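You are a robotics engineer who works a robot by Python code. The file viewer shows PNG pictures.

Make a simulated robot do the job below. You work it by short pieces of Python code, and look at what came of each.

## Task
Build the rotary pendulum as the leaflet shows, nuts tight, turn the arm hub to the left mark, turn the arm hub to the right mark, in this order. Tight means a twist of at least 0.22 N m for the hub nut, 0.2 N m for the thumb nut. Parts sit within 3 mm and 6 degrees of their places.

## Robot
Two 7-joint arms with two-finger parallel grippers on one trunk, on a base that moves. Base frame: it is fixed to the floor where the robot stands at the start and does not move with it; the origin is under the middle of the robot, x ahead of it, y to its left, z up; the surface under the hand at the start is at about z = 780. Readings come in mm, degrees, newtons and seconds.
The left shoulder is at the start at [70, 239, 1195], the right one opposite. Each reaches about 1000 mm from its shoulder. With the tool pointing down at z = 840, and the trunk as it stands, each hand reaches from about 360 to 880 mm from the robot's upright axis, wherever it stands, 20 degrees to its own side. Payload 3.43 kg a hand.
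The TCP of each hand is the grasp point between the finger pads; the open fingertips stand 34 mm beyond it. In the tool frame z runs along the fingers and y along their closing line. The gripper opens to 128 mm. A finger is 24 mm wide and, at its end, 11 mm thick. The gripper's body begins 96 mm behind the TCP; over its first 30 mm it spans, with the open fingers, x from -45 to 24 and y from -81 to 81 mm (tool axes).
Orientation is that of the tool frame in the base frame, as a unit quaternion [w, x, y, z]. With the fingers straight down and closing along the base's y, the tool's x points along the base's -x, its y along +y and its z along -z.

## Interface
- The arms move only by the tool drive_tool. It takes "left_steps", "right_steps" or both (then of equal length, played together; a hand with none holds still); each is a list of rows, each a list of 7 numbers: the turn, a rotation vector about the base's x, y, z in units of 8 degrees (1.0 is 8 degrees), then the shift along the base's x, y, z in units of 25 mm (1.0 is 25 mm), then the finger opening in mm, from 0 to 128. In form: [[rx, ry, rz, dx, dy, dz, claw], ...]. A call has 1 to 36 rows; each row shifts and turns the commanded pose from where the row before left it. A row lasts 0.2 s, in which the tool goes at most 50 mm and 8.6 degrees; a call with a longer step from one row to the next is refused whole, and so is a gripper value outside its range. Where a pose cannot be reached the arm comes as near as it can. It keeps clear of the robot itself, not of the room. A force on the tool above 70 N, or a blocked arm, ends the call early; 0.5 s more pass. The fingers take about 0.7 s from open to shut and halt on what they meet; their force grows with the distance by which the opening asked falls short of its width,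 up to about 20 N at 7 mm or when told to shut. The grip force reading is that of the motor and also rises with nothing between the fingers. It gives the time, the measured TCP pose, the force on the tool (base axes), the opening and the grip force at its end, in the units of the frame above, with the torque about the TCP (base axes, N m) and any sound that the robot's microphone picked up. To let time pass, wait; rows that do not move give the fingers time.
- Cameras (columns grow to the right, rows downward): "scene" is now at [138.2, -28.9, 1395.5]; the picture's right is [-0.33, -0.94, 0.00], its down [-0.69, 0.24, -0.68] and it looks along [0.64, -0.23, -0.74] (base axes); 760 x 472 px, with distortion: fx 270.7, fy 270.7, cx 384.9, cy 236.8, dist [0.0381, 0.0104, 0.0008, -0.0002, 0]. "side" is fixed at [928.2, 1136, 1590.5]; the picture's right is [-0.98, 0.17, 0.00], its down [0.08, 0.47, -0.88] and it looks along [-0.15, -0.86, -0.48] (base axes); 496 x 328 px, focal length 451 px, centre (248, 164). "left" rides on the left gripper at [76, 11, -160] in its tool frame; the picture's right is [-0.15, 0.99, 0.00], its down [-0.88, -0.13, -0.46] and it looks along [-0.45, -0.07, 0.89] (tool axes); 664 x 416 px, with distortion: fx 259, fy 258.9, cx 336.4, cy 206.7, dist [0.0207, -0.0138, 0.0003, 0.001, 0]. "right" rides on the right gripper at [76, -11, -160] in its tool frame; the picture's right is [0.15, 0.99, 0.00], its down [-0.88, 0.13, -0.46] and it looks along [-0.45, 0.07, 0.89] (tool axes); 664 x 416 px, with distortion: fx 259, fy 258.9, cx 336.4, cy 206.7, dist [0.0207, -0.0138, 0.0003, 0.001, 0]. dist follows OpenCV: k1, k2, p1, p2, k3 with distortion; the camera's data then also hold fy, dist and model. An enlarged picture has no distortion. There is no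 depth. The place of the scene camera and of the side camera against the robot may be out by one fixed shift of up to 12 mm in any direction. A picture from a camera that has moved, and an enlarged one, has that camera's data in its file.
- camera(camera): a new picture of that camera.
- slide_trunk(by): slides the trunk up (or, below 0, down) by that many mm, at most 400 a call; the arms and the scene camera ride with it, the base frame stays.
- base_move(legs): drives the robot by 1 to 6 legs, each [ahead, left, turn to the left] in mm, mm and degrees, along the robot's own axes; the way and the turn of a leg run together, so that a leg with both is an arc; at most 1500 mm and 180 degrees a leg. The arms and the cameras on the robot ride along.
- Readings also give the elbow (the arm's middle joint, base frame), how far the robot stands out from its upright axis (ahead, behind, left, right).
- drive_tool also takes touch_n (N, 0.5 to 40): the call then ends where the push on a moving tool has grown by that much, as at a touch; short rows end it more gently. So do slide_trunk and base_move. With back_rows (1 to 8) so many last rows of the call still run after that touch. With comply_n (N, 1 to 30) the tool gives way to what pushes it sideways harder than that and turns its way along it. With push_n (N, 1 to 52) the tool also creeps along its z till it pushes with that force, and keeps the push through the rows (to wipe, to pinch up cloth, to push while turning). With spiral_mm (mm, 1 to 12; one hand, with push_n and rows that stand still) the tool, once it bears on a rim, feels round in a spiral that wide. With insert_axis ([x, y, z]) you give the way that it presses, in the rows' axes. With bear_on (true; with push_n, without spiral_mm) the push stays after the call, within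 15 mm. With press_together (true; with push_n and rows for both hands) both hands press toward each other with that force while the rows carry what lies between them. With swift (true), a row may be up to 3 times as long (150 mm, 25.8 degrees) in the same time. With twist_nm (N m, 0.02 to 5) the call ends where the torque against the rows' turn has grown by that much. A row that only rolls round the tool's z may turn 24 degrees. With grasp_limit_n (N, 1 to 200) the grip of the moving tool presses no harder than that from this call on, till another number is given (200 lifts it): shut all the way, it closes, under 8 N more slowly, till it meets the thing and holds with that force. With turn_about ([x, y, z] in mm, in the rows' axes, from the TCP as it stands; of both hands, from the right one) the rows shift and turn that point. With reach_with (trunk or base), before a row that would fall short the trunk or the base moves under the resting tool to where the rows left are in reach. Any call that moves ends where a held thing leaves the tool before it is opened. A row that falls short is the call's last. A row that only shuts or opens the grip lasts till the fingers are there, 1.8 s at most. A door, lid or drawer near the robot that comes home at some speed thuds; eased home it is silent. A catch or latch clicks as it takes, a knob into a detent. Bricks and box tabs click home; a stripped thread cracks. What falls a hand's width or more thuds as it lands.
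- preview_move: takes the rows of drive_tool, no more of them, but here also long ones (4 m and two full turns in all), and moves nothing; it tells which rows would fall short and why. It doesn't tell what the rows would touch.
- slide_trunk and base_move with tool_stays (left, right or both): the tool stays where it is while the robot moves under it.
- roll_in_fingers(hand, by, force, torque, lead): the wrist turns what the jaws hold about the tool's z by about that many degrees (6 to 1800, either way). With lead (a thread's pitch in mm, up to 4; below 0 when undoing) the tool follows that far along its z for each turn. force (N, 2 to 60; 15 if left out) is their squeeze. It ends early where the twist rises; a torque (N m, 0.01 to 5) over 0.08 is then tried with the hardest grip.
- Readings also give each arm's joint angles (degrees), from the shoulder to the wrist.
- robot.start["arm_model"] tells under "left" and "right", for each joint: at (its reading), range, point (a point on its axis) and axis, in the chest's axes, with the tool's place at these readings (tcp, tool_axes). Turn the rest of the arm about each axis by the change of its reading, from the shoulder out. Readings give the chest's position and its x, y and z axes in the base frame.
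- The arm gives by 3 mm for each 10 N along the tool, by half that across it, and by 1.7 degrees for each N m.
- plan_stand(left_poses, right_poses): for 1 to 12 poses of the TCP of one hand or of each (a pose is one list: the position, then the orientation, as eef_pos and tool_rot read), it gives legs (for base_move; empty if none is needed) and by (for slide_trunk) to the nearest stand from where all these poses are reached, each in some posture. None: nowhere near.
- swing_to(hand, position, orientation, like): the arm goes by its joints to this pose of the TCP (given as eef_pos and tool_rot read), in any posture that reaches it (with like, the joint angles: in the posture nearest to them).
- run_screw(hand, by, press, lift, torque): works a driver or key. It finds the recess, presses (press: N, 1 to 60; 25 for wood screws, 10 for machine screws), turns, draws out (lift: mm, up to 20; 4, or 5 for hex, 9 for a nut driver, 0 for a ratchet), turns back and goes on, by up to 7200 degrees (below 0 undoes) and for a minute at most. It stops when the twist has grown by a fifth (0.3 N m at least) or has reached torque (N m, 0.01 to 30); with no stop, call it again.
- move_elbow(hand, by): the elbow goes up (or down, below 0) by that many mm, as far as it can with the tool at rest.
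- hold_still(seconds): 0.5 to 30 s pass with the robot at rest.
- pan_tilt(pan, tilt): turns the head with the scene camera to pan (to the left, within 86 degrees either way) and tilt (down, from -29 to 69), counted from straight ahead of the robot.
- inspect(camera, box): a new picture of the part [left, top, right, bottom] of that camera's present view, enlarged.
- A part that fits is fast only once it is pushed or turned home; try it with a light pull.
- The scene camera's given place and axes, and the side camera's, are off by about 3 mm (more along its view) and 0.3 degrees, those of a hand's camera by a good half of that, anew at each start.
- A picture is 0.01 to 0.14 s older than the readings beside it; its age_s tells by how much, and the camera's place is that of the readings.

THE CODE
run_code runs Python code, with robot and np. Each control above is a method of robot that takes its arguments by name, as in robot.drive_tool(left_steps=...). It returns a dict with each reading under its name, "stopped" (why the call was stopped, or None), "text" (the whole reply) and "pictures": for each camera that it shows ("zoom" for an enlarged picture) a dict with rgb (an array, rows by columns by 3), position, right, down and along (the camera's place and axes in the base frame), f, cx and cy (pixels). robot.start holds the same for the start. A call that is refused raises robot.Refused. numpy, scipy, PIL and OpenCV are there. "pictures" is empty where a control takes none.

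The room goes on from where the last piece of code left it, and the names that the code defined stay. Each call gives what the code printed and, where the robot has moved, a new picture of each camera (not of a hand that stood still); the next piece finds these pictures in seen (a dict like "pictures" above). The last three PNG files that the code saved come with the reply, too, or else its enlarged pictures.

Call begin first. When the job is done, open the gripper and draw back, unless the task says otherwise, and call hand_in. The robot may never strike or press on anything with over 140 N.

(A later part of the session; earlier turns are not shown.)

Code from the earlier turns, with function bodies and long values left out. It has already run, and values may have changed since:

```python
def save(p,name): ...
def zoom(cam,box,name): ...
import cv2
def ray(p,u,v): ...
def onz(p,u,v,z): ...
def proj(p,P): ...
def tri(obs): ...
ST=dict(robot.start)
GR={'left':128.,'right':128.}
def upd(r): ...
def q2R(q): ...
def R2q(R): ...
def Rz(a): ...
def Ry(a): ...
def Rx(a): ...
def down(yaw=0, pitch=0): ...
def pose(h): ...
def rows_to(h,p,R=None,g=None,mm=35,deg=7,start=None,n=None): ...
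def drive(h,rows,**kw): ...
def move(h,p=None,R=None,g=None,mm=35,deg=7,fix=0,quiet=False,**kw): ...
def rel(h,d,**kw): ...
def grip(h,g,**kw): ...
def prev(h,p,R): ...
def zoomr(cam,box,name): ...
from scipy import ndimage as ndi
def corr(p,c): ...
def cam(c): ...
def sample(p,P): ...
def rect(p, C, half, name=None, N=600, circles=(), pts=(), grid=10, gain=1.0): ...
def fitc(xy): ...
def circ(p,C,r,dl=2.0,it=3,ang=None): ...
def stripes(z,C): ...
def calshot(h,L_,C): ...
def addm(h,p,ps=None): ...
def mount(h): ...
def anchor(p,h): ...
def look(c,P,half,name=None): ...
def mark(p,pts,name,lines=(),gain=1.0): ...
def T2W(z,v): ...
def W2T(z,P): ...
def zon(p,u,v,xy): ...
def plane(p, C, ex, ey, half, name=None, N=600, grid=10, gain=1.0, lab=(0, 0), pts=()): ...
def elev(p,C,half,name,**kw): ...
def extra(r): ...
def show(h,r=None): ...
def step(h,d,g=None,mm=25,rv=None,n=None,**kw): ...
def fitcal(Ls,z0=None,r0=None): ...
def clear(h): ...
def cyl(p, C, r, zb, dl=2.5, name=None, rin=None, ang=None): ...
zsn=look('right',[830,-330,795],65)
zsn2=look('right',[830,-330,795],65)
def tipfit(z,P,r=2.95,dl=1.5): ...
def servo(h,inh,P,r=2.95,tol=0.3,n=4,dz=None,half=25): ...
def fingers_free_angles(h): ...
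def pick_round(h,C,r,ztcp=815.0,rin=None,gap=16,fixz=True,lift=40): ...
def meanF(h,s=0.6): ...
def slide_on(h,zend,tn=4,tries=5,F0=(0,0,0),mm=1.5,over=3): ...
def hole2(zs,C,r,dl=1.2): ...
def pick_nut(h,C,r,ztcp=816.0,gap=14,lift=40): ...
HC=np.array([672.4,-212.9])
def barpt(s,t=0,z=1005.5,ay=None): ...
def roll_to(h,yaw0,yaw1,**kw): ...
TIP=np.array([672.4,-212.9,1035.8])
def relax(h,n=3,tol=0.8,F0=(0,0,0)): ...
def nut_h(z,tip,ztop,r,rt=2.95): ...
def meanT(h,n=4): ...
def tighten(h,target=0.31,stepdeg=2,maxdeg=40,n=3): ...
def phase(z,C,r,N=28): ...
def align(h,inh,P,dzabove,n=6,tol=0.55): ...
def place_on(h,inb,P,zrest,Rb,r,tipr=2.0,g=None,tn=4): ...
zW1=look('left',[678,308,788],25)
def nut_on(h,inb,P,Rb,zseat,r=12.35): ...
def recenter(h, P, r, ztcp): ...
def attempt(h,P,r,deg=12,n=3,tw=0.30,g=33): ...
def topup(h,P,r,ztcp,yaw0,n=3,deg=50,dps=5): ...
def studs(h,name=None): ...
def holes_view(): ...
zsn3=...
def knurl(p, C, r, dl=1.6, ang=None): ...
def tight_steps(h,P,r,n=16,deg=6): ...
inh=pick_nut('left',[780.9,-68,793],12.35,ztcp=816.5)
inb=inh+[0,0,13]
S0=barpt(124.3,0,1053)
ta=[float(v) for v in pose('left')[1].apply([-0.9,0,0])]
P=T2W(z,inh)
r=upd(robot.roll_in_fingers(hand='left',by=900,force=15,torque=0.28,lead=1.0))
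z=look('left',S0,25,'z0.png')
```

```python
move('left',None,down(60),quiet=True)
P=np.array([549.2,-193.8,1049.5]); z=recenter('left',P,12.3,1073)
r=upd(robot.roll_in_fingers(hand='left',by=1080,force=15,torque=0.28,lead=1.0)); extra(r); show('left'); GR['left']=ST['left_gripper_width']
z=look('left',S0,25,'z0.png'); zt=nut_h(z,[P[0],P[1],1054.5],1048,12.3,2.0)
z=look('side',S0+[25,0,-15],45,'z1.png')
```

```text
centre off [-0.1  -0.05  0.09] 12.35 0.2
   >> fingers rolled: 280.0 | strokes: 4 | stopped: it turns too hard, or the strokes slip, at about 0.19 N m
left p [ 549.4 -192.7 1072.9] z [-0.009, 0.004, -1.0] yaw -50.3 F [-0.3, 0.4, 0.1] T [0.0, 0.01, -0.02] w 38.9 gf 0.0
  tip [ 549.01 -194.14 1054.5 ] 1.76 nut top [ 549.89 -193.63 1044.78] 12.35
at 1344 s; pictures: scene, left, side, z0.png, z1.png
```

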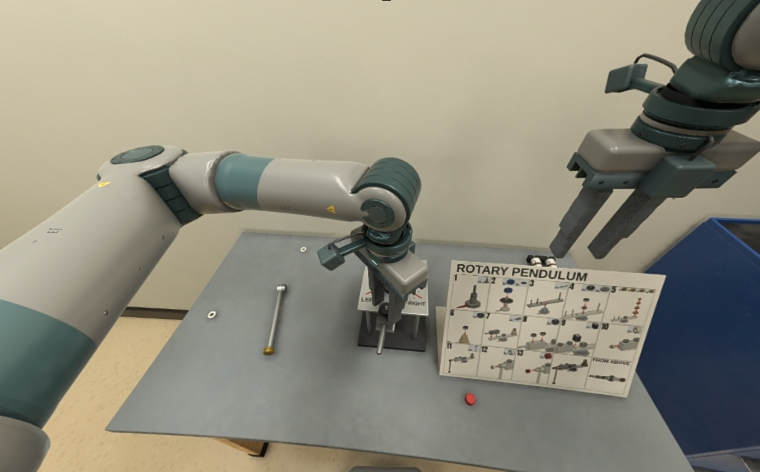

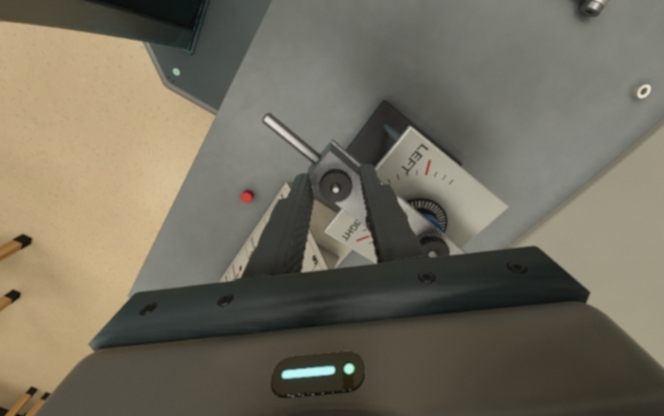

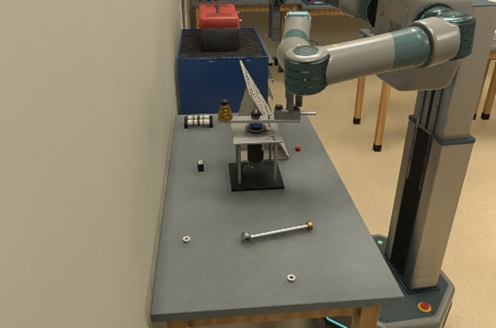

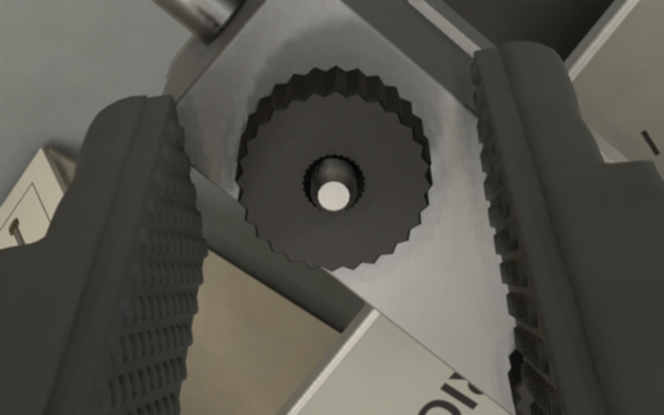

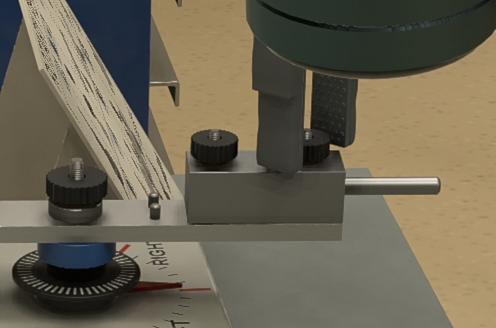

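```python
P=np.array([549.6,-193.5,1047.5]); yaw=-50
for k in range(3):
    grip('left',36); roll_to('left',yaw,200); move('left',None,down(200),quiet=True)
    z=recenter('left',P,12.3,1070.5); grip('left',0)
    z,P,done,yaw=tight_steps('left',P,12.3,n=20); yaw=yaw%360
    if done: break
grip('left',36)
for k in range(3):
    roll_to('left',yaw,230); move('left',None,down(230),quiet=True)
    P=topup('left',P,12.3,1070.5,230,n=5,deg=40,dps=2); yaw=30
    grip('left',36)
z=look('left',P,25,'z0.png')
```

```text
left p [ 549.6 -192.8 1073.1] z [-0.01, 0.007, -1.0] yaw -50.3 F [0.8, -0.2, 0.2] T [0.03, 0.01, 0.01] w 35.6 gf 0.0
  centre off [-0.09  0.13 -2.54] 12.35 0.2
  centre off [-0.35  0.21 -1.51] 12.4 0.2
  centre off [ 0.02 -0.92 -0.69] 12.35 0.2
  centre off [0.7  0.49 1.42] 12.35 0.2
left p [ 549.3 -192.4 1071. ] z [0.008, 0.003, -1.0] yaw -160.0 F [-0.5, 0.2, -0.6] T [0.01, 0.05, 0.01] w 24.6 gf 19.9
nut turn/torque: 2.3/0.17 5.1/0.18 5.4/0.21 5.4/0.23 5.1/0.24 2.7/0.14 0.8/0.19 0.4/0.17 1.1/0.25 3.7/0.26 4.2/0.22 0.6/0.21 1.0/0.13 0.6/0.15 0.6/0.28 | end yaw 110.4 [ 550.19 -191.05]
left p [ 549.1 -193.1 1070.6] z [0.002, -0.001, -1.0] yaw 110.1 F [0.0, 0.1, -0.4] T [0.0, -0.01, -0.01] w 36.0 gf 0.0
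  centre off [-0.84  0.01 -0.83] 12.35 0.19
  centre off [-0.67  1.09  0.51] 12.35 0.2
  centre off [-0.22  0.21 -0.  ] 12.35 0.2
yaw -130.0->-169.8 nut (mod 12.9) 4.6 T [0.14, 0.06, 0.17] F [-1.4, 2.8, 0.9] [ 548.21 -192.24]
yaw -169.8->150.1 nut (mod 12.9) 2.8 T [0.03, 0.0, 0.21] F [0.2, 1.4, -0.4] [ 548.99 -192.18]
yaw 150.1->109.8 nut (mod 12.9) 3.3 T [0.05, 0.03, 0.14] F [1.3, 1.8, -0.2] [ 549.44 -192.42]
yaw 109.8->70.1 nut (mod 12.9) 3.6 T [-0.03, -0.09, 0.23] F [3.1, 0.3, 0.1] [ 549.45 -192.3 ]
yaw 70.1->30.1 nut (mod 12.9) 3.4 T [-0.09, 0.04, 0.21] F [0.0, -0.2, -0.3] [ 549.7  -191.57]
left p [ 548.  -191.9 1072.1] z [-0.006, 0.0, -1.0] yaw 29.9 F [-0.4, 0.4, -0.1] T [-0.04, 0.02, -0.02] w 35.7 gf 0.1
  centre off [0.38 0.83 1.26] 12.35 0.2
  centre off [ 0.15 -0.02  0.08] 12.35 0.2
yaw -130.5->-170.2 nut (mod 12.9) 3.1 T [-0.02, -0.01, 0.16] F [-0.7, 0.4, 0.1] [ 549.19 -192.01]
yaw -170.2->149.8 nut (mod 12.9) 3.2 T [-0.01, 0.04, 0.22] F [0.2, 1.1, -0.4] [ 548.05 -191.5 ]
yaw 149.8->109.9 nut (mod 12.9) 2.8 T [0.01, -0.06, 0.24] F [1.5, 0.8, -0.3] [ 549.6  -191.33]
yaw 109.9->69.7 nut (mod 12.9) 3.0 T [0.02, -0.04, 0.14] F [3.7, -0.1, 1.8] [ 549.98 -191.63]
yaw 69.7->29.6 nut (mod 12.9) 3.5 T [0.0, 0.05, 0.19] F [-1.4, 1.2, -0.6] [ 550.43 -191.14]
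left p [ 548.2 -191.6 1072.7] z [-0.002, -0.007, -1.0] yaw 29.7 F [0.3, -0.1, -0.4] T [0.01, 0.02, 0.03] w 35.5 gf 0.1
  centre off [ 0.43  0.38 -0.4 ] 12.35 0.2
  centre off [-0.43  0.46 -0.63] 12.35 0.2
  centre off [0.23 0.54 0.53] 12.35 0.2
  centre off [-0.31 -0.67 -0.46] 12.35 0.2
yaw -130.1->-170.1 nut (mod 12.9) 2.5 T [-0.01, -0.04, 0.24] F [0.2, 1.8, 0.8] [ 550.   -191.47]
yaw -170.1->149.8 nut (mod 12.9) 2.5 T [0.01, -0.01, 0.18] F [0.2, 2.3, -0.7] [ 549.13 -190.49]
yaw 149.8->110.0 nut (mod 12.9) 2.9 T [0.02, -0.07, 0.17] F [2.4, -2.2, 2.8] [ 548.92 -190.7 ]
yaw 110.0->69.9 nut (mod 12.9) 2.7 T [-0.02, -0.05, 0.19] F [0.5, 0.1, -0.3] [ 549.93 -190.16]
yaw 69.9->29.7 nut (mod 12.9) 2.8 T [0.04, 0.01, 0.2] F [0.3, 0.1, 0.4] [ 550.04 -191.49]
left p [ 548.9 -192.  1070.1] z [0.003, 0.003, -1.0] yaw 29.8 F [-0.4, -0.3, 0.4] T [-0.02, 0.03, 0.0] w 36.1 gf 0.1
at 1467 s; pictures: scene, left, side, z0.png
```

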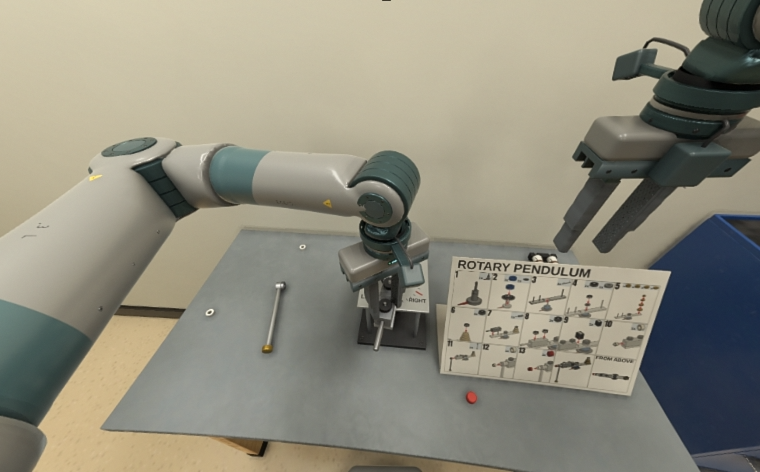

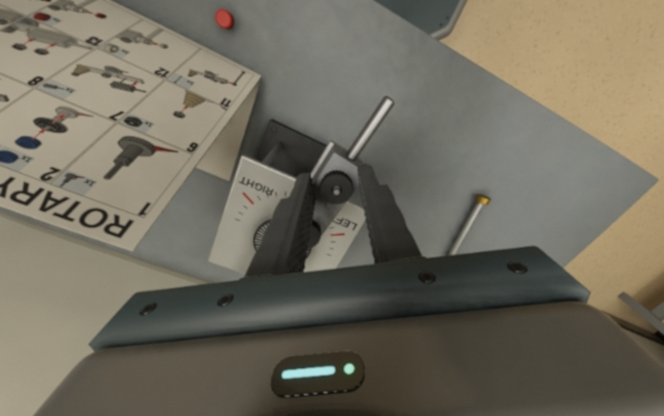

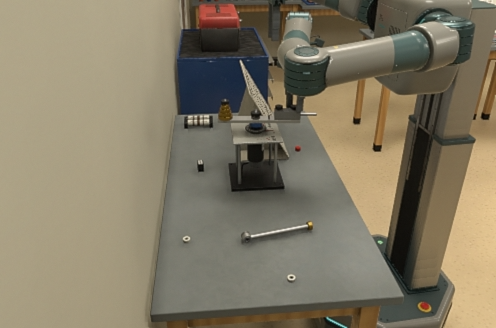

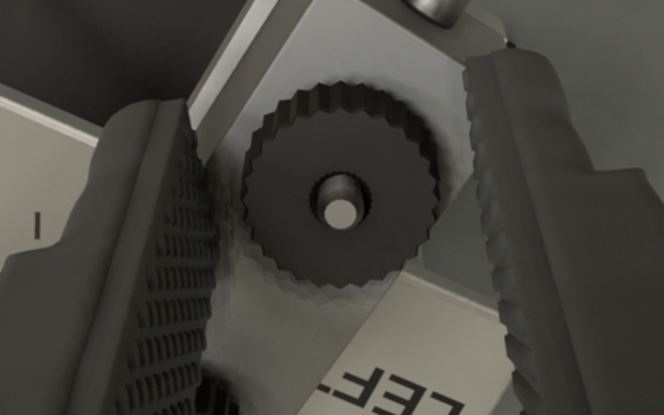

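```python
grip('left',44); step('left',[0,0,80],mm=15)
move('left',[600,150,1200],down(0),quiet=True)
RS=down(-180)
move('right',[760,-380,1220],RS,g=56,quiet=True)
move('right',[855,-315,1130],RS,mm=20,quiet=True)
move('right',[855,-312,900],RS,mm=8,touch_n=4); clear('right')
zsn4=look('right',[853,-308,805],30,'z0.png')
_=rect(zsn4,[853,-308,815],30,'z1.png',grid=5,gain=1.7)
_=rect(zsn,[853,-308,815],40,'z2.png',grid=5,gain=1.7)
```

```text
left p [ 547.8 -191.1 1071.1] z [0.003, 0.005, -1.0] yaw 29.7 F [0.2, -0.2, 0.6] T [-0.06, 0.01, -0.01] w 43.8 gf 0.0
right p [ 854.1 -314.   897.3] z [0.002, -0.002, -1.0] yaw -179.9 F [-0.4, 0.8, 0.7] T [-0.03, 0.03, 0.04] w 56.1 gf 0.1
elbow [ 602.6 -532.2 1209.5] forearm axis to leaflet edge 124
at 1486 s; pictures: scene, right, left, side, z0.png, z1.png, z2.png
```

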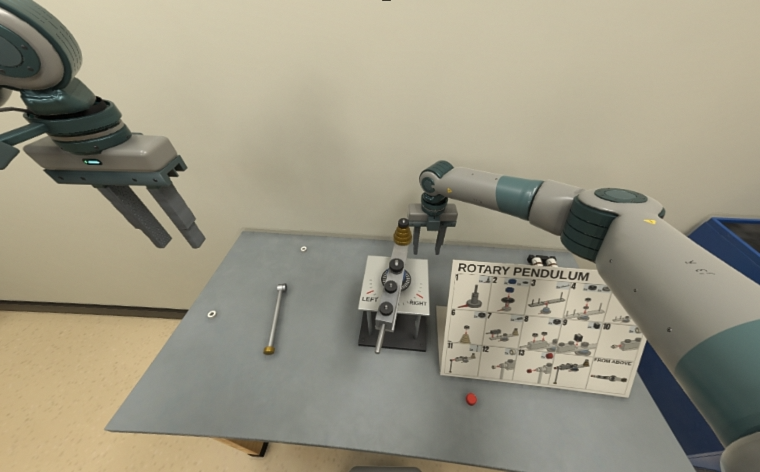

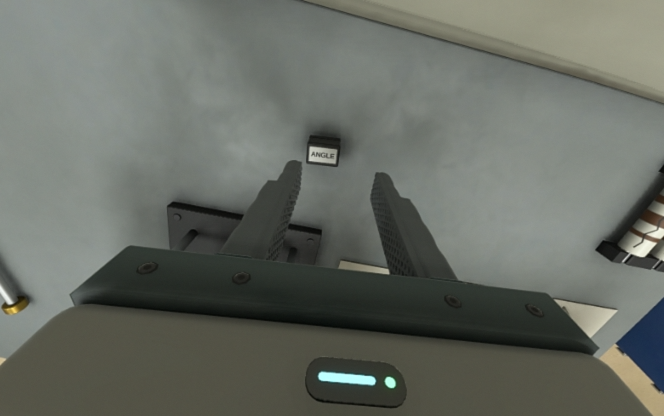

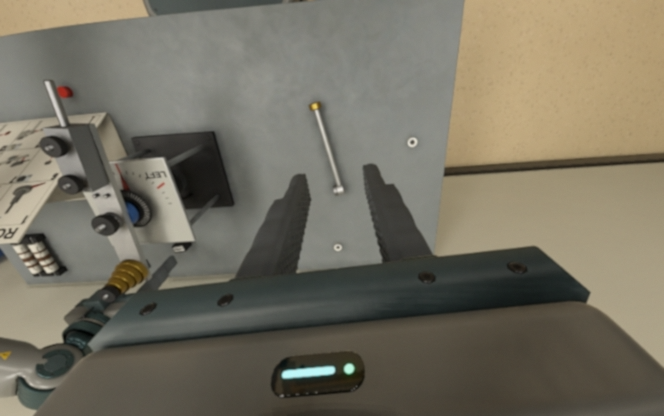

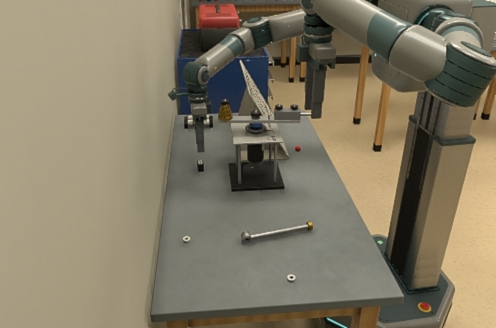

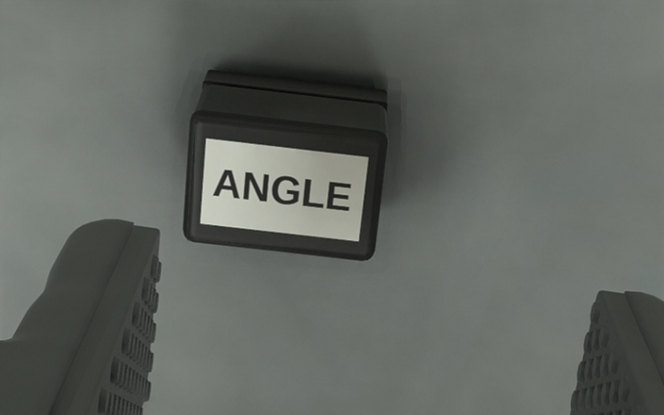

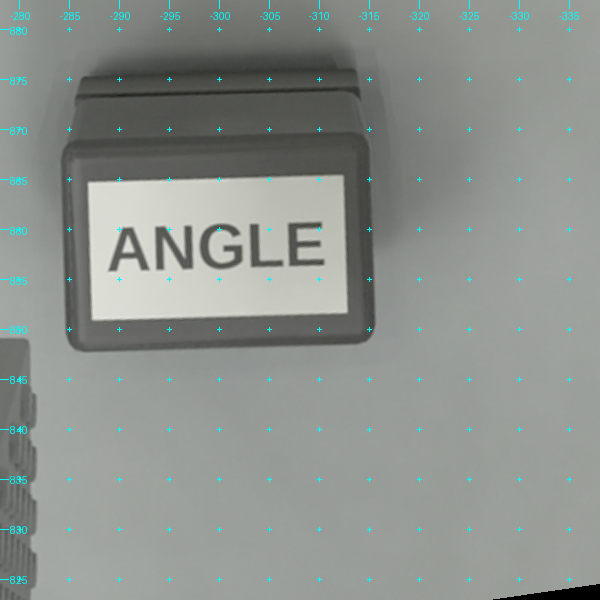

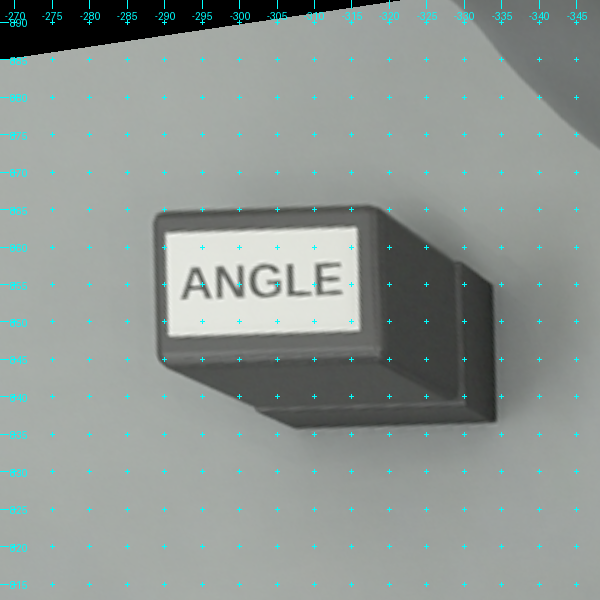

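```python
def label(z,C):
    im,t=rect(z,C,20,N=500); g=im.mean(2); m=g>0.5*(np.percentile(g,97)+np.percentile(g[150:350,100:400],3))
    lab,n=ndi.label(ndi.binary_fill_holes(m)); k=lab==lab[250,250]
    ij=np.argwhere(k); xy=np.c_[C[0]+t[ij[:,0]],C[1]+t[ij[:,1]]].astype(np.float32)
    (cx,cy),(w,h_),a=cv2.minAreaRect(xy-np.float32(C[:2]))
    if w>h_: w,h_,a=h_,w,a+90
    a=(a+90)%180-90
    return np.array([C[0]+cx,C[1]+cy,C[2]]),round(w,2),round(h_,2),round(a,2)
obs=[]
for q in (zsn,zsn2,zsn3,zsn4):
    L_=label(q,[856.8,-300,810]); print(L_); obs.append((q,*proj(q,L_[0])))
print(tri(obs))
r=upd(robot.move_elbow(hand='right',by=130)); extra(r); clear('right')
RS=down(-178.6)
move('right',[856.8,-300,858],RS,mm=10,g=52,touch_n=4); clear('right')
r=upd(robot.move_elbow(hand='right',by=60)); extra(r); clear('right')
z=look('right',[856.8,-300,810],30,'z0.png'); print(label(z,[856.8,-300,810]),z['tcp'])
```

```text
(array([ 857.22, -299.83,  810.  ]), 14.16, 26.19, 1.75)
(array([ 858.16, -299.41,  810.  ]), 14.19, 26.23, 1.66)
(array([ 857.07, -298.48,  810.  ]), 14.13, 26.16, 1.76)
(array([ 856.79, -299.69,  810.  ]), 14.17, 26.16, 1.62)
(array([ 857.25, -299.72,  810.82]), [0.57, 0.67, 0.83, 0.22])
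elbow [ 623.6 -465.5 1341.2] forearm axis to leaflet edge 176
right p [ 856.9 -298.9  858.6] z [0.002, 0.004, -1.0] yaw -178.7 F [-0.1, 0.0, -0.7] T [0.0, 0.02, 0.02] w 52.0 gf 0.2
elbow [ 622.  -462.3 1290.7] forearm axis to leaflet edge 145
   >> right hand out of reach, approached as far as the arm can: row 1
elbow [ 628.6 -446.3 1301.7] forearm axis to leaflet edge 150
(array([ 857.21, -299.17,  810.  ]), 14.14, 26.2, 1.86) [ 857.6  -298.99  858.55]
at 1491 s; pictures: scene, right, side, z0.png
```

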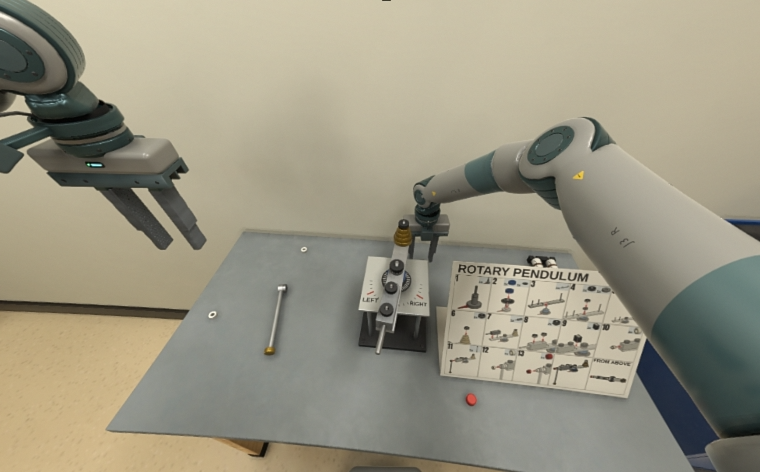

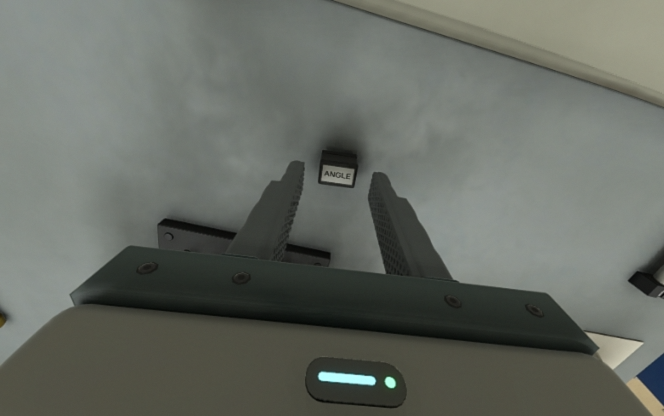

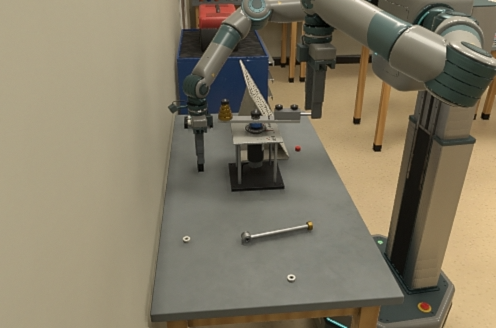

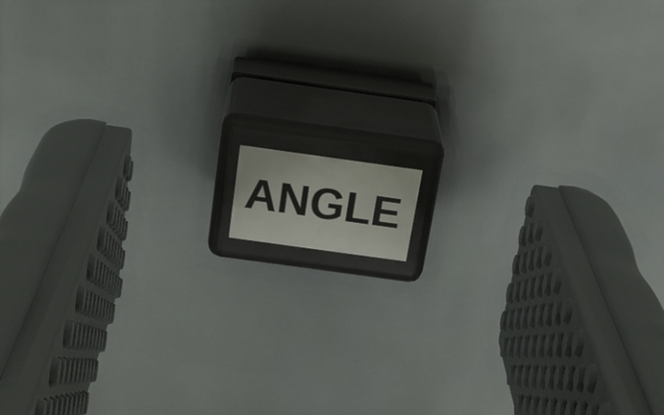

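```python
Ls=label(z,[857,-299.5,811]); d=Ls[0]-z['tcp']
step('right',[d[0],d[1],823-z['tcp'][2]],mm=6,touch_n=4,rv=[0,0,0.4]); clear('right')
grip('right',0)
z=look('right',Ls[0],30,'z0.png'); Ls=label(z,Ls[0]); inS=W2T(z,Ls[0]); Rt=z['Rt']; ty=np.degrees(np.arctan2(*Rt.apply([1,0,0])[1::-1])); print(Ls,inS,ty)
dS=Ls[3]-ty; inUp=Rt.inv().apply([0,0,1])
step('right',[0,0,50],mm=8,touch_n=5)
move('right',[860,-315,1160],down(-178.3),mm=20,quiet=True)
move('right',[660,-260,1180],down(-189.8),mm=25)
z=look('right',[620,-204,1010],50,'z1.png')
z=look('scene',pose('right')[0]-[0,0,30],40,'z2.png')
```

```text
elbow [ 621.2 -459.8 1255.3] forearm axis to leaflet edge 118
right p [ 855.9 -301.4  822.8] z [-0.0, 0.002, -1.0] yaw -178.3 F [-0.5, -0.1, 1.0] T [0.0, -0.01, 0.03] w 31.7 gf 19.4
(array([ 856.65, -300.57,  811.  ]), 14.15, 26.04, 1.76) [ 0.42 -0.06 12.15] 1.7449123587389304
right p [ 658.6 -260.9 1179.4] z [0.002, -0.004, -1.0] yaw 170.1 F [-0.3, 0.4, -0.3] T [-0.01, -0.01, 0.0] w 31.7 gf 20.6
at 1503 s; pictures: scene, right, side, z0.png, z1.png, z2.png
```

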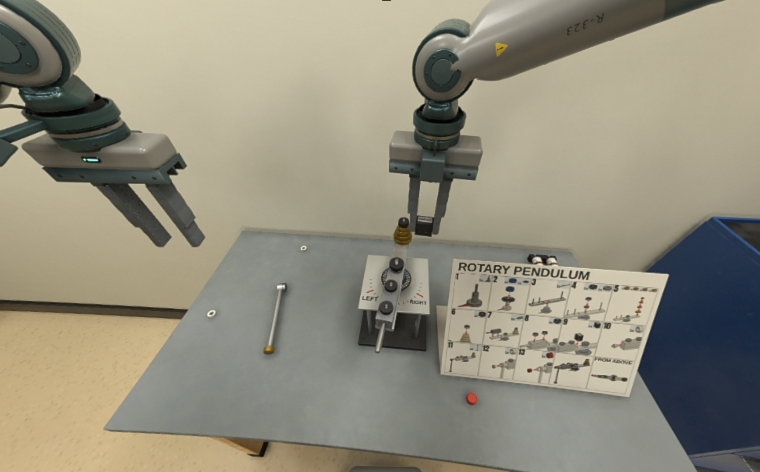

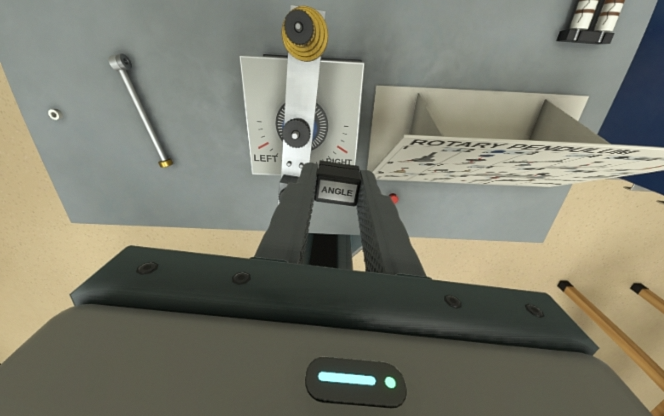

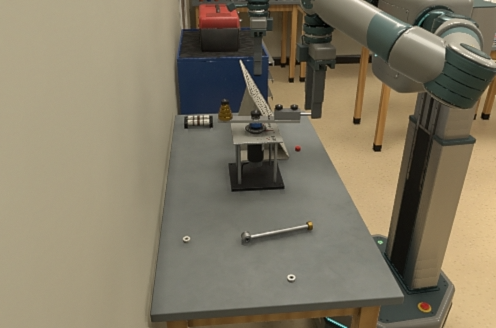

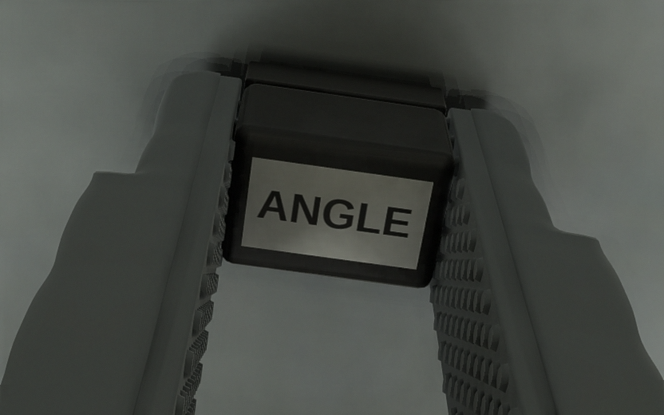

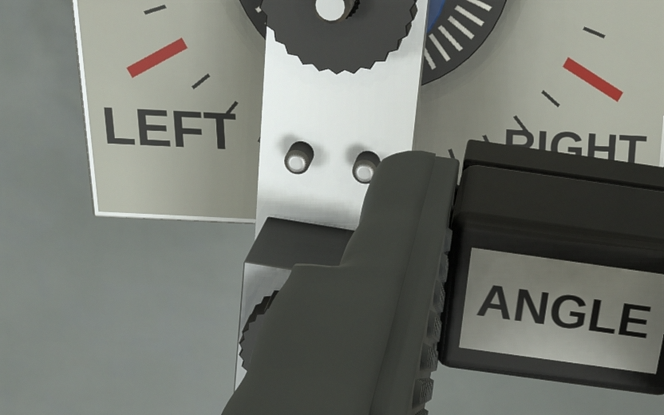

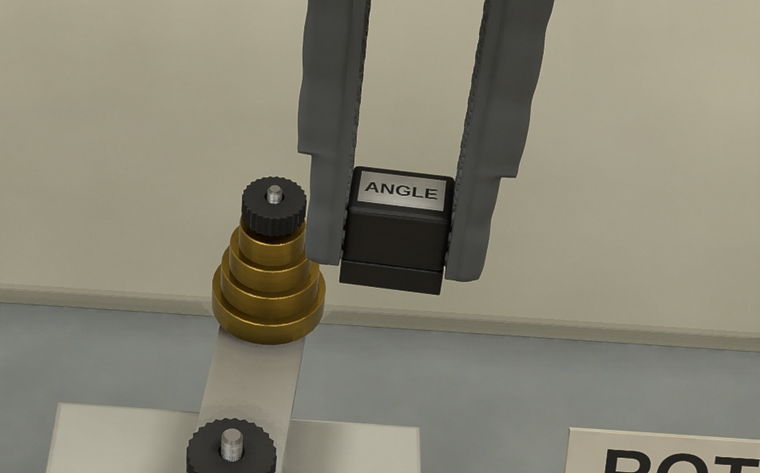

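```python
inb=inS-31*inUp
AY=np.degrees(np.arctan2(*(HC-P[:2])[::-1])); print(AY)
RS=down(-180+AY); PM=barpt(42.5,0,1013.5)
move('right',PM+[0,0,70]-RS.apply(inb),RS,mm=20,quiet=True)
move('right',PM+[0,0,48]-RS.apply(inb),RS,mm=8,fix=1)
z=look('right',PM+[15,0,5],35,'z0.png')
_=rect(z,PM,16,'z1.png',grid=2)
ht=circ(z,TIP,2.95,1.5); print(ht)
```

```text
-9.922989489770542
right p [ 630.1 -205.3 1104.9] z [-0.003, -0.006, -1.0] yaw 170.1 F [-0.4, 0.2, -0.1] T [-0.03, 0.01, -0.03] w 31.7 gf 20.2
(array([ 671.23, -213.13, 1035.8 ]), 2.98, 0.003)
at 1507 s; pictures: scene, right, side, z0.png, z1.png
```

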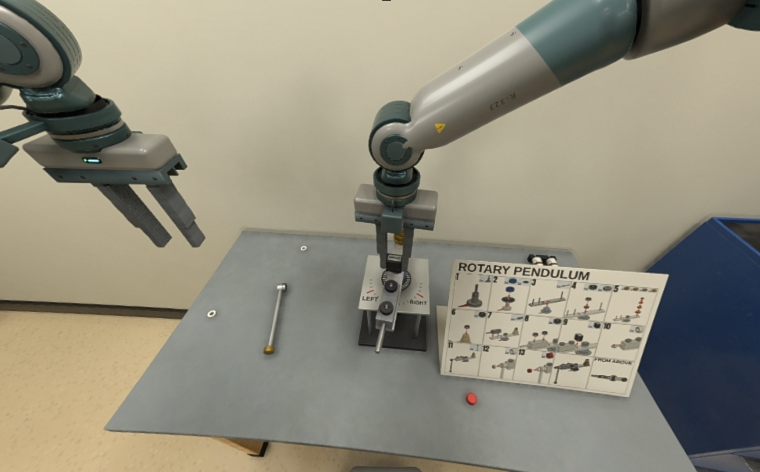

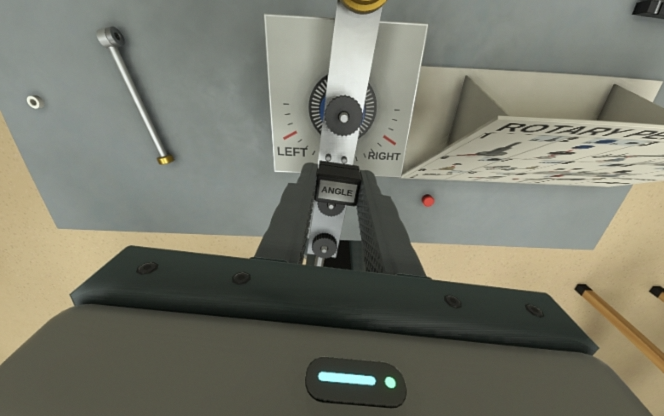

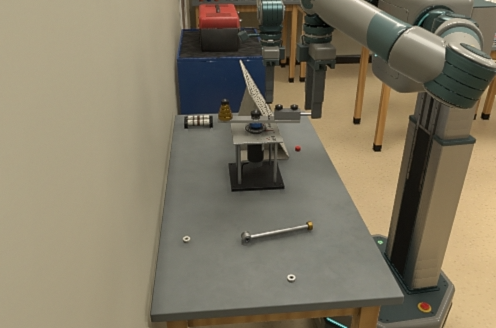

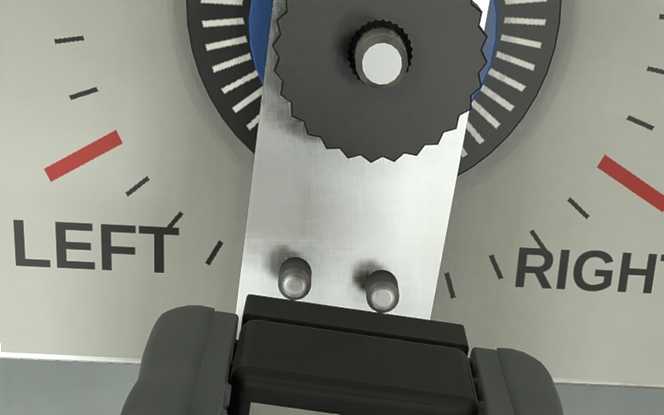

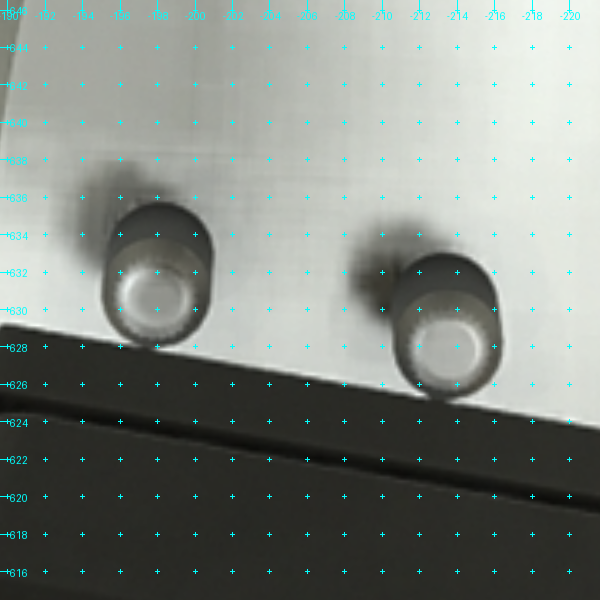

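```python
refv=np.array([-42.05,7.5,1013.5-1035.8])
def servo_ref(h,inb,ref,rr,refv,dz,n=6,tol=0.35):
    for i in range(n):
        z=look(h,ref,25); C,r1,e=circ(z,ref,rr,2.0); d=C+refv+[0,0,dz]-T2W(z,inb); print('  d',d,r1,e)
        if abs(r1-rr)>0.3: print('DOUBT'); break
        if np.linalg.norm(d[:2])<tol and abs(d[2])<1.5: break
        if abs(d[2])<1.5: d[2]=0
        step(h,d*(0.9 if np.linalg.norm(d)>3 else 0.6),mm=3)
    return z
z=servo_ref('right',inb,TIP,2.97,refv,22,n=3,tol=0.8)
z=servo_ref('right',inb,TIP,2.97,refv,3)
F0=meanF('right')
step('right',[0,0,-13],mm=0.7,touch_n=4); show('right'); print(meanF('right')-F0)
z=look('right',PM+[15,0,5],35,'z0.png'); print(T2W(z,inb))
z=look('side',PM+[0,0,10],45,'z1.png')
```

```text
d [ -1.06   0.74 -25.6 ] 2.98 0.005
  d [ 0.58 -0.67 -1.7 ] 2.96 0.004
  d [-0.14 -0.92 -1.98] 2.98 0.005
  d [ -0.13   0.8  -18.52] 2.97 0.005
  d [-1.21 -0.32 -3.09] 2.98 0.004
  d [-0.35 -0.5   0.2 ] 2.98 0.005
  d [0.44 0.38 0.37] 2.97 0.004
  d [0.47 0.6  0.27] 2.97 0.006
  d [-0.49  0.6   0.69] 2.97 0.008
   >> heard: snap | stopped in row 19 (right hand): the force on the tool changed by as much as was asked; the commanded pose now lies on the row's line, as far along as the tool got
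right p [ 628.7 -206.3 1047.8] z [-0.0, -0.002, -1.0] yaw 170.1 F [-0.5, 0.3, -0.9] T [0.06, 0.01, 0.0] w 31.7 gf 19.5
[-0.98 -1.32 -1.04]
[ 629.33 -205.44 1005.26]
at 1520 s; pictures: scene, right, side, z0.png, z1.png
```

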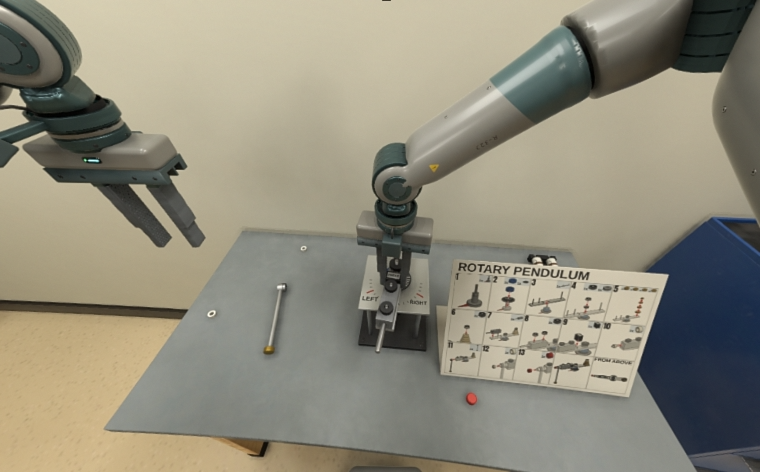

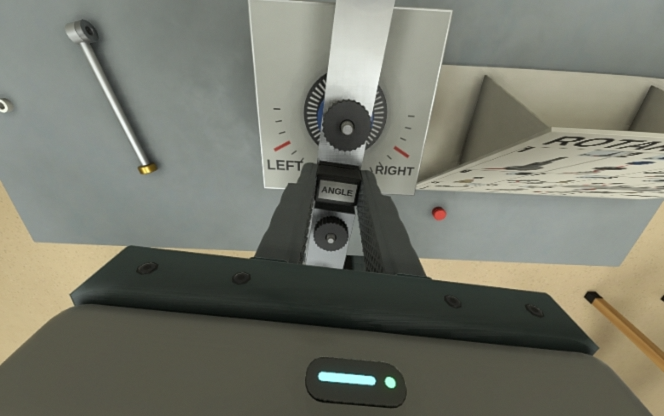

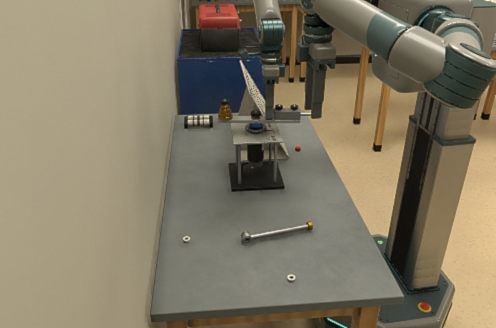

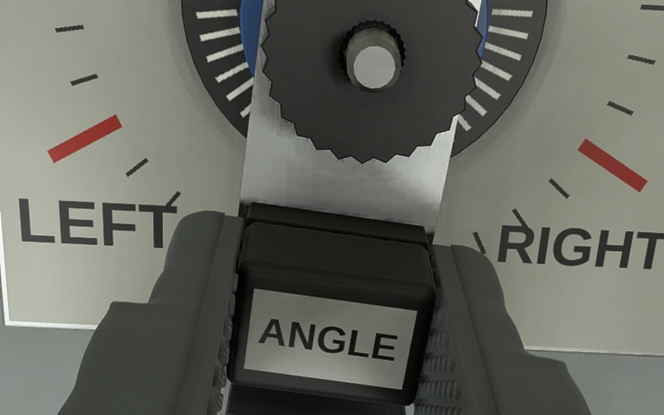

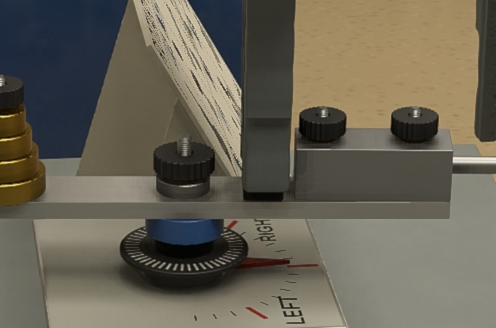

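```python
step('right',[0,0,-4],mm=0.5,touch_n=8); show('right')
step('right',[0,0,2.5],mm=0.4,touch_n=2); show('right'); print(meanF('right'))
z=look('right',PM+[15,0,5],35); print(T2W(z,inb),W2T(z,label(z,T2W(z,inS))[0]))
step('right',[0,0,-3],mm=0.5,touch_n=5); show('right')
grip('right',50); step('right',[0,0,90],mm=15)
z=look('side',PM+[-40,0,10],70,'z1.png')
move('right',[540,-195,1130],RS,mm=15)
zax=look('right',barpt(170,0,1020),45,'z0.png')
```

```text
>> stopped in row 8 (right hand): the force on the tool changed by as much as was asked; the commanded pose now lies on the row's line, as far along as the tool got
right p [ 628.7 -206.3 1047.8] z [-0.0, -0.002, -1.0] yaw 170.1 F [-0.9, -1.6, -0.2] T [0.04, -0.01, -0.03] w 31.7 gf 20.0
   >> stopped in row 5 (right hand): the force on the tool changed by as much as was asked; the commanded pose now lies on the row's line, as far along as the tool got
right p [ 628.7 -206.2 1047.8] z [-0.0, -0.002, -1.0] yaw 170.0 F [-1.2, -3.2, -0.2] T [0.03, -0.01, -0.01] w 31.7 gf 19.6
[-0.95 -3.03 -0.23]
[ 629.34 -205.29 1005.26] [ 0.41 -0.02 12.15]
   >> stopped in row 6 (right hand): the force on the tool changed by as much as was asked; the commanded pose now lies on the row's line, as far along as the tool got
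right p [ 628.7 -206.2 1047.8] z [-0.0, -0.002, -1.0] yaw 170.1 F [0.3, -0.1, -0.9] T [0.03, -0.02, -0.05] w 31.7 gf 19.9
right p [ 629. -206. 1048.] z [-0.002, -0.002, -1.0] yaw 170.1 F [-0.7, 0.0, -0.4] T [-0.01, 0.01, 0.02] w 50.5 gf 0.0
right p [ 538.9 -193.3 1130.5] z [-0.0, -0.002, -1.0] yaw 170.1 F [-0.2, 0.3, -0.6] T [-0.01, -0.02, 0.01] w 50.5 gf 0.0
at 1530 s; pictures: scene, right, side, z1.png, z0.png
```

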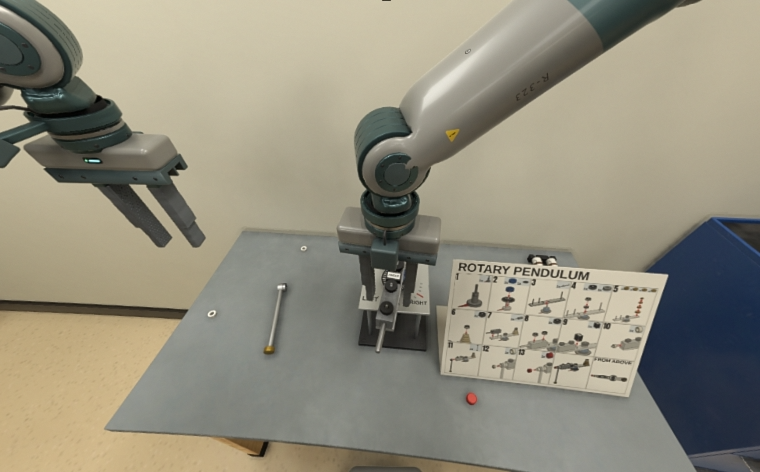

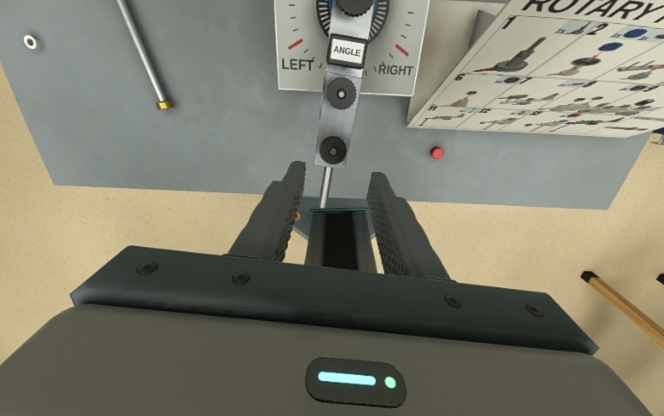

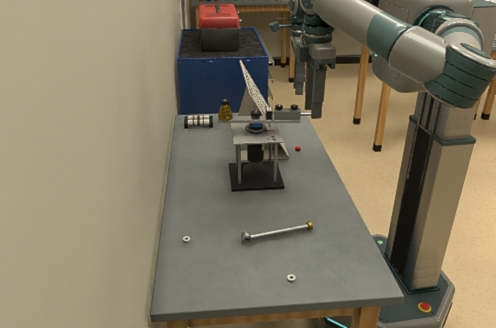

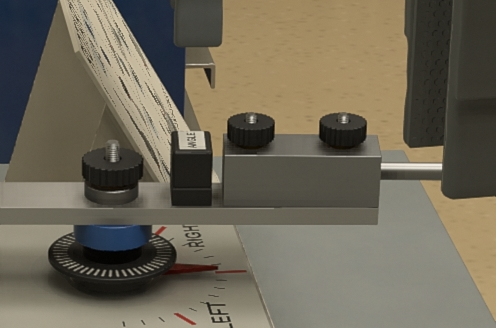

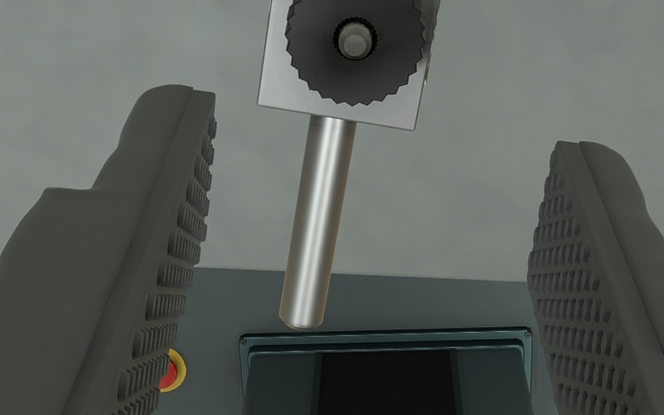

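```python
_=rect(zax,barpt(170,0,1019.5),40,'z0.png',N=800,grid=5)
zl=look('left',barpt(165,0,1020),45,'z1.png')
move('right',[520,-480,1300],down(-180),quiet=True)
move('left',[640,150,1250],down(0),quiet=True)
r=upd(robot.slide_trunk(by=-190)); extra(r); show('left'); show('right')
prev('left',[932,105,815],down(0))
print(ST['trunk travel left (down, up)'])
```

```text
left p [ 640.5  147.7 1060.5] z [-0.0, -0.004, -1.0] yaw -0.1 F [0.2, 1.1, -0.4] T [0.01, 0.03, 0.01] w 43.8 gf 0.0
right p [ 520.2 -482.2 1112.5] z [0.002, -0.002, -1.0] yaw 179.9 F [0.1, -0.3, -0.4] T [-0.02, 0.01, 0.03] w 50.5 gf 0.1
every row is in reach
[-598.0, 342.0]
at 1537 s; pictures: scene, right, left, side, z0.png, z1.png
```

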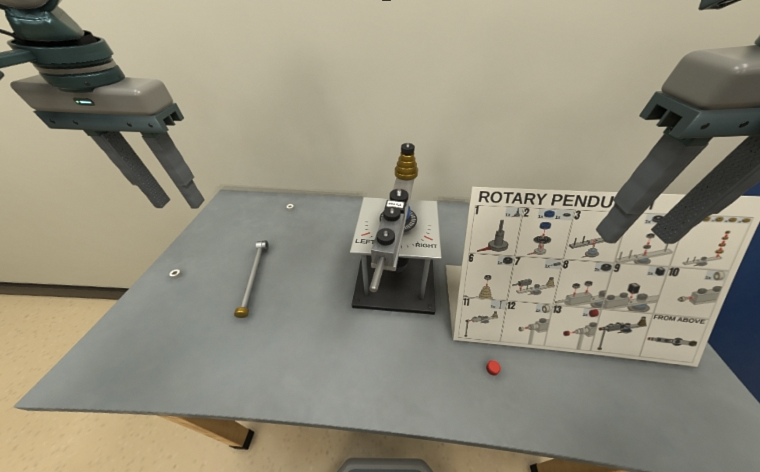

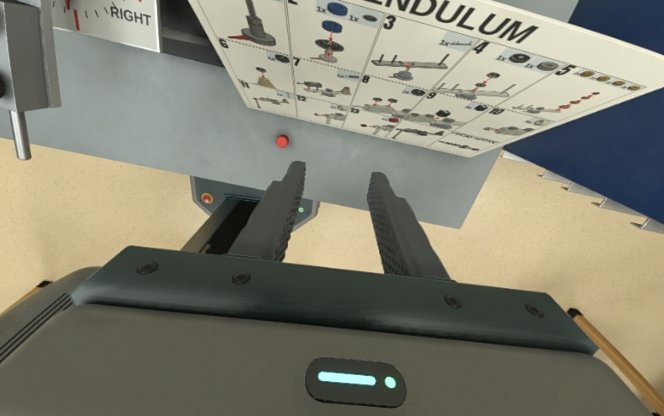

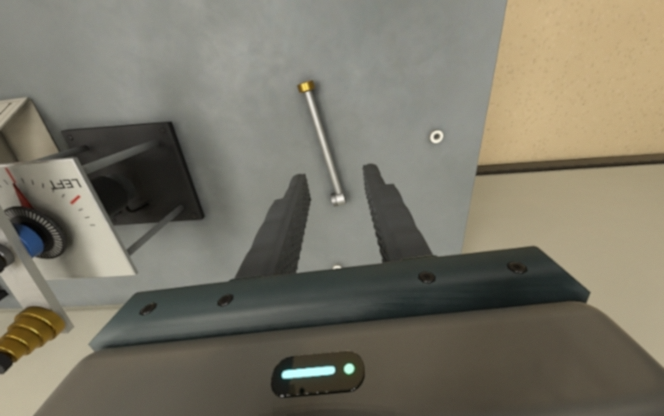

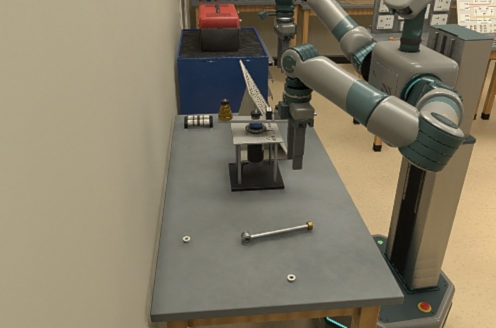

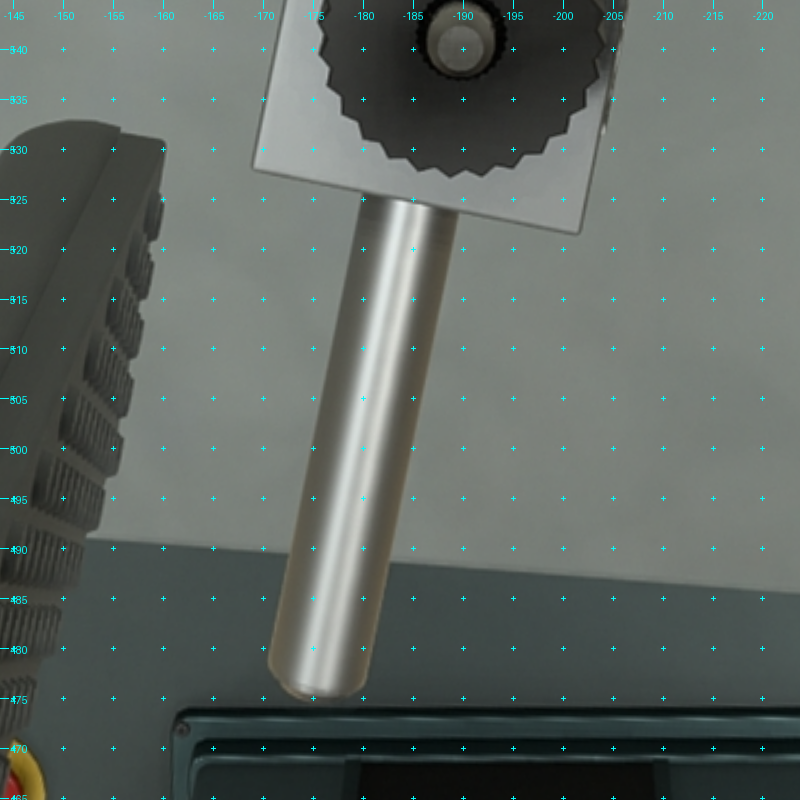

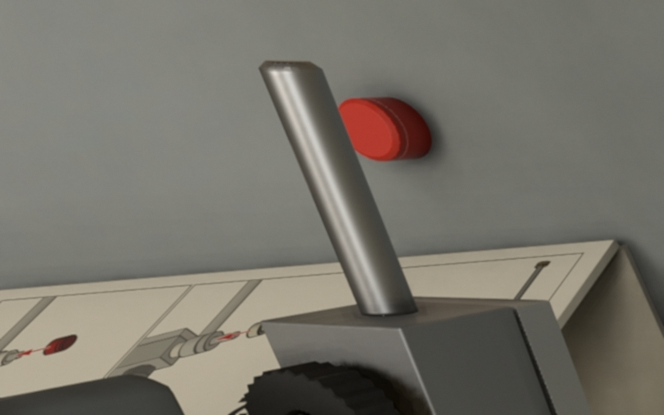

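```python
zax2=zl
move('left',[880,110,920],down(0),g=46,quiet=True)
zpd=look('left',[765,130,792],30,'z2.png')
move('left',[926,105,860],down(0),mm=8,touch_n=5)
z=look('left',[932,105,790],25); _=rect(z,[932,105,790],18,'z0.png',grid=2)
_=rect(zW1,[678,308,790],18,'z1.png',grid=2)
```

```text
left p [925.4 105.6 859.1] z [-0.0, 0.002, -1.0] yaw 0.1 F [-0.4, 0.2, 0.1] T [-0.05, 0.0, -0.01] w 45.9 gf 0.0
at 1544 s; pictures: scene, left, side, z2.png, z0.png, z1.png
```

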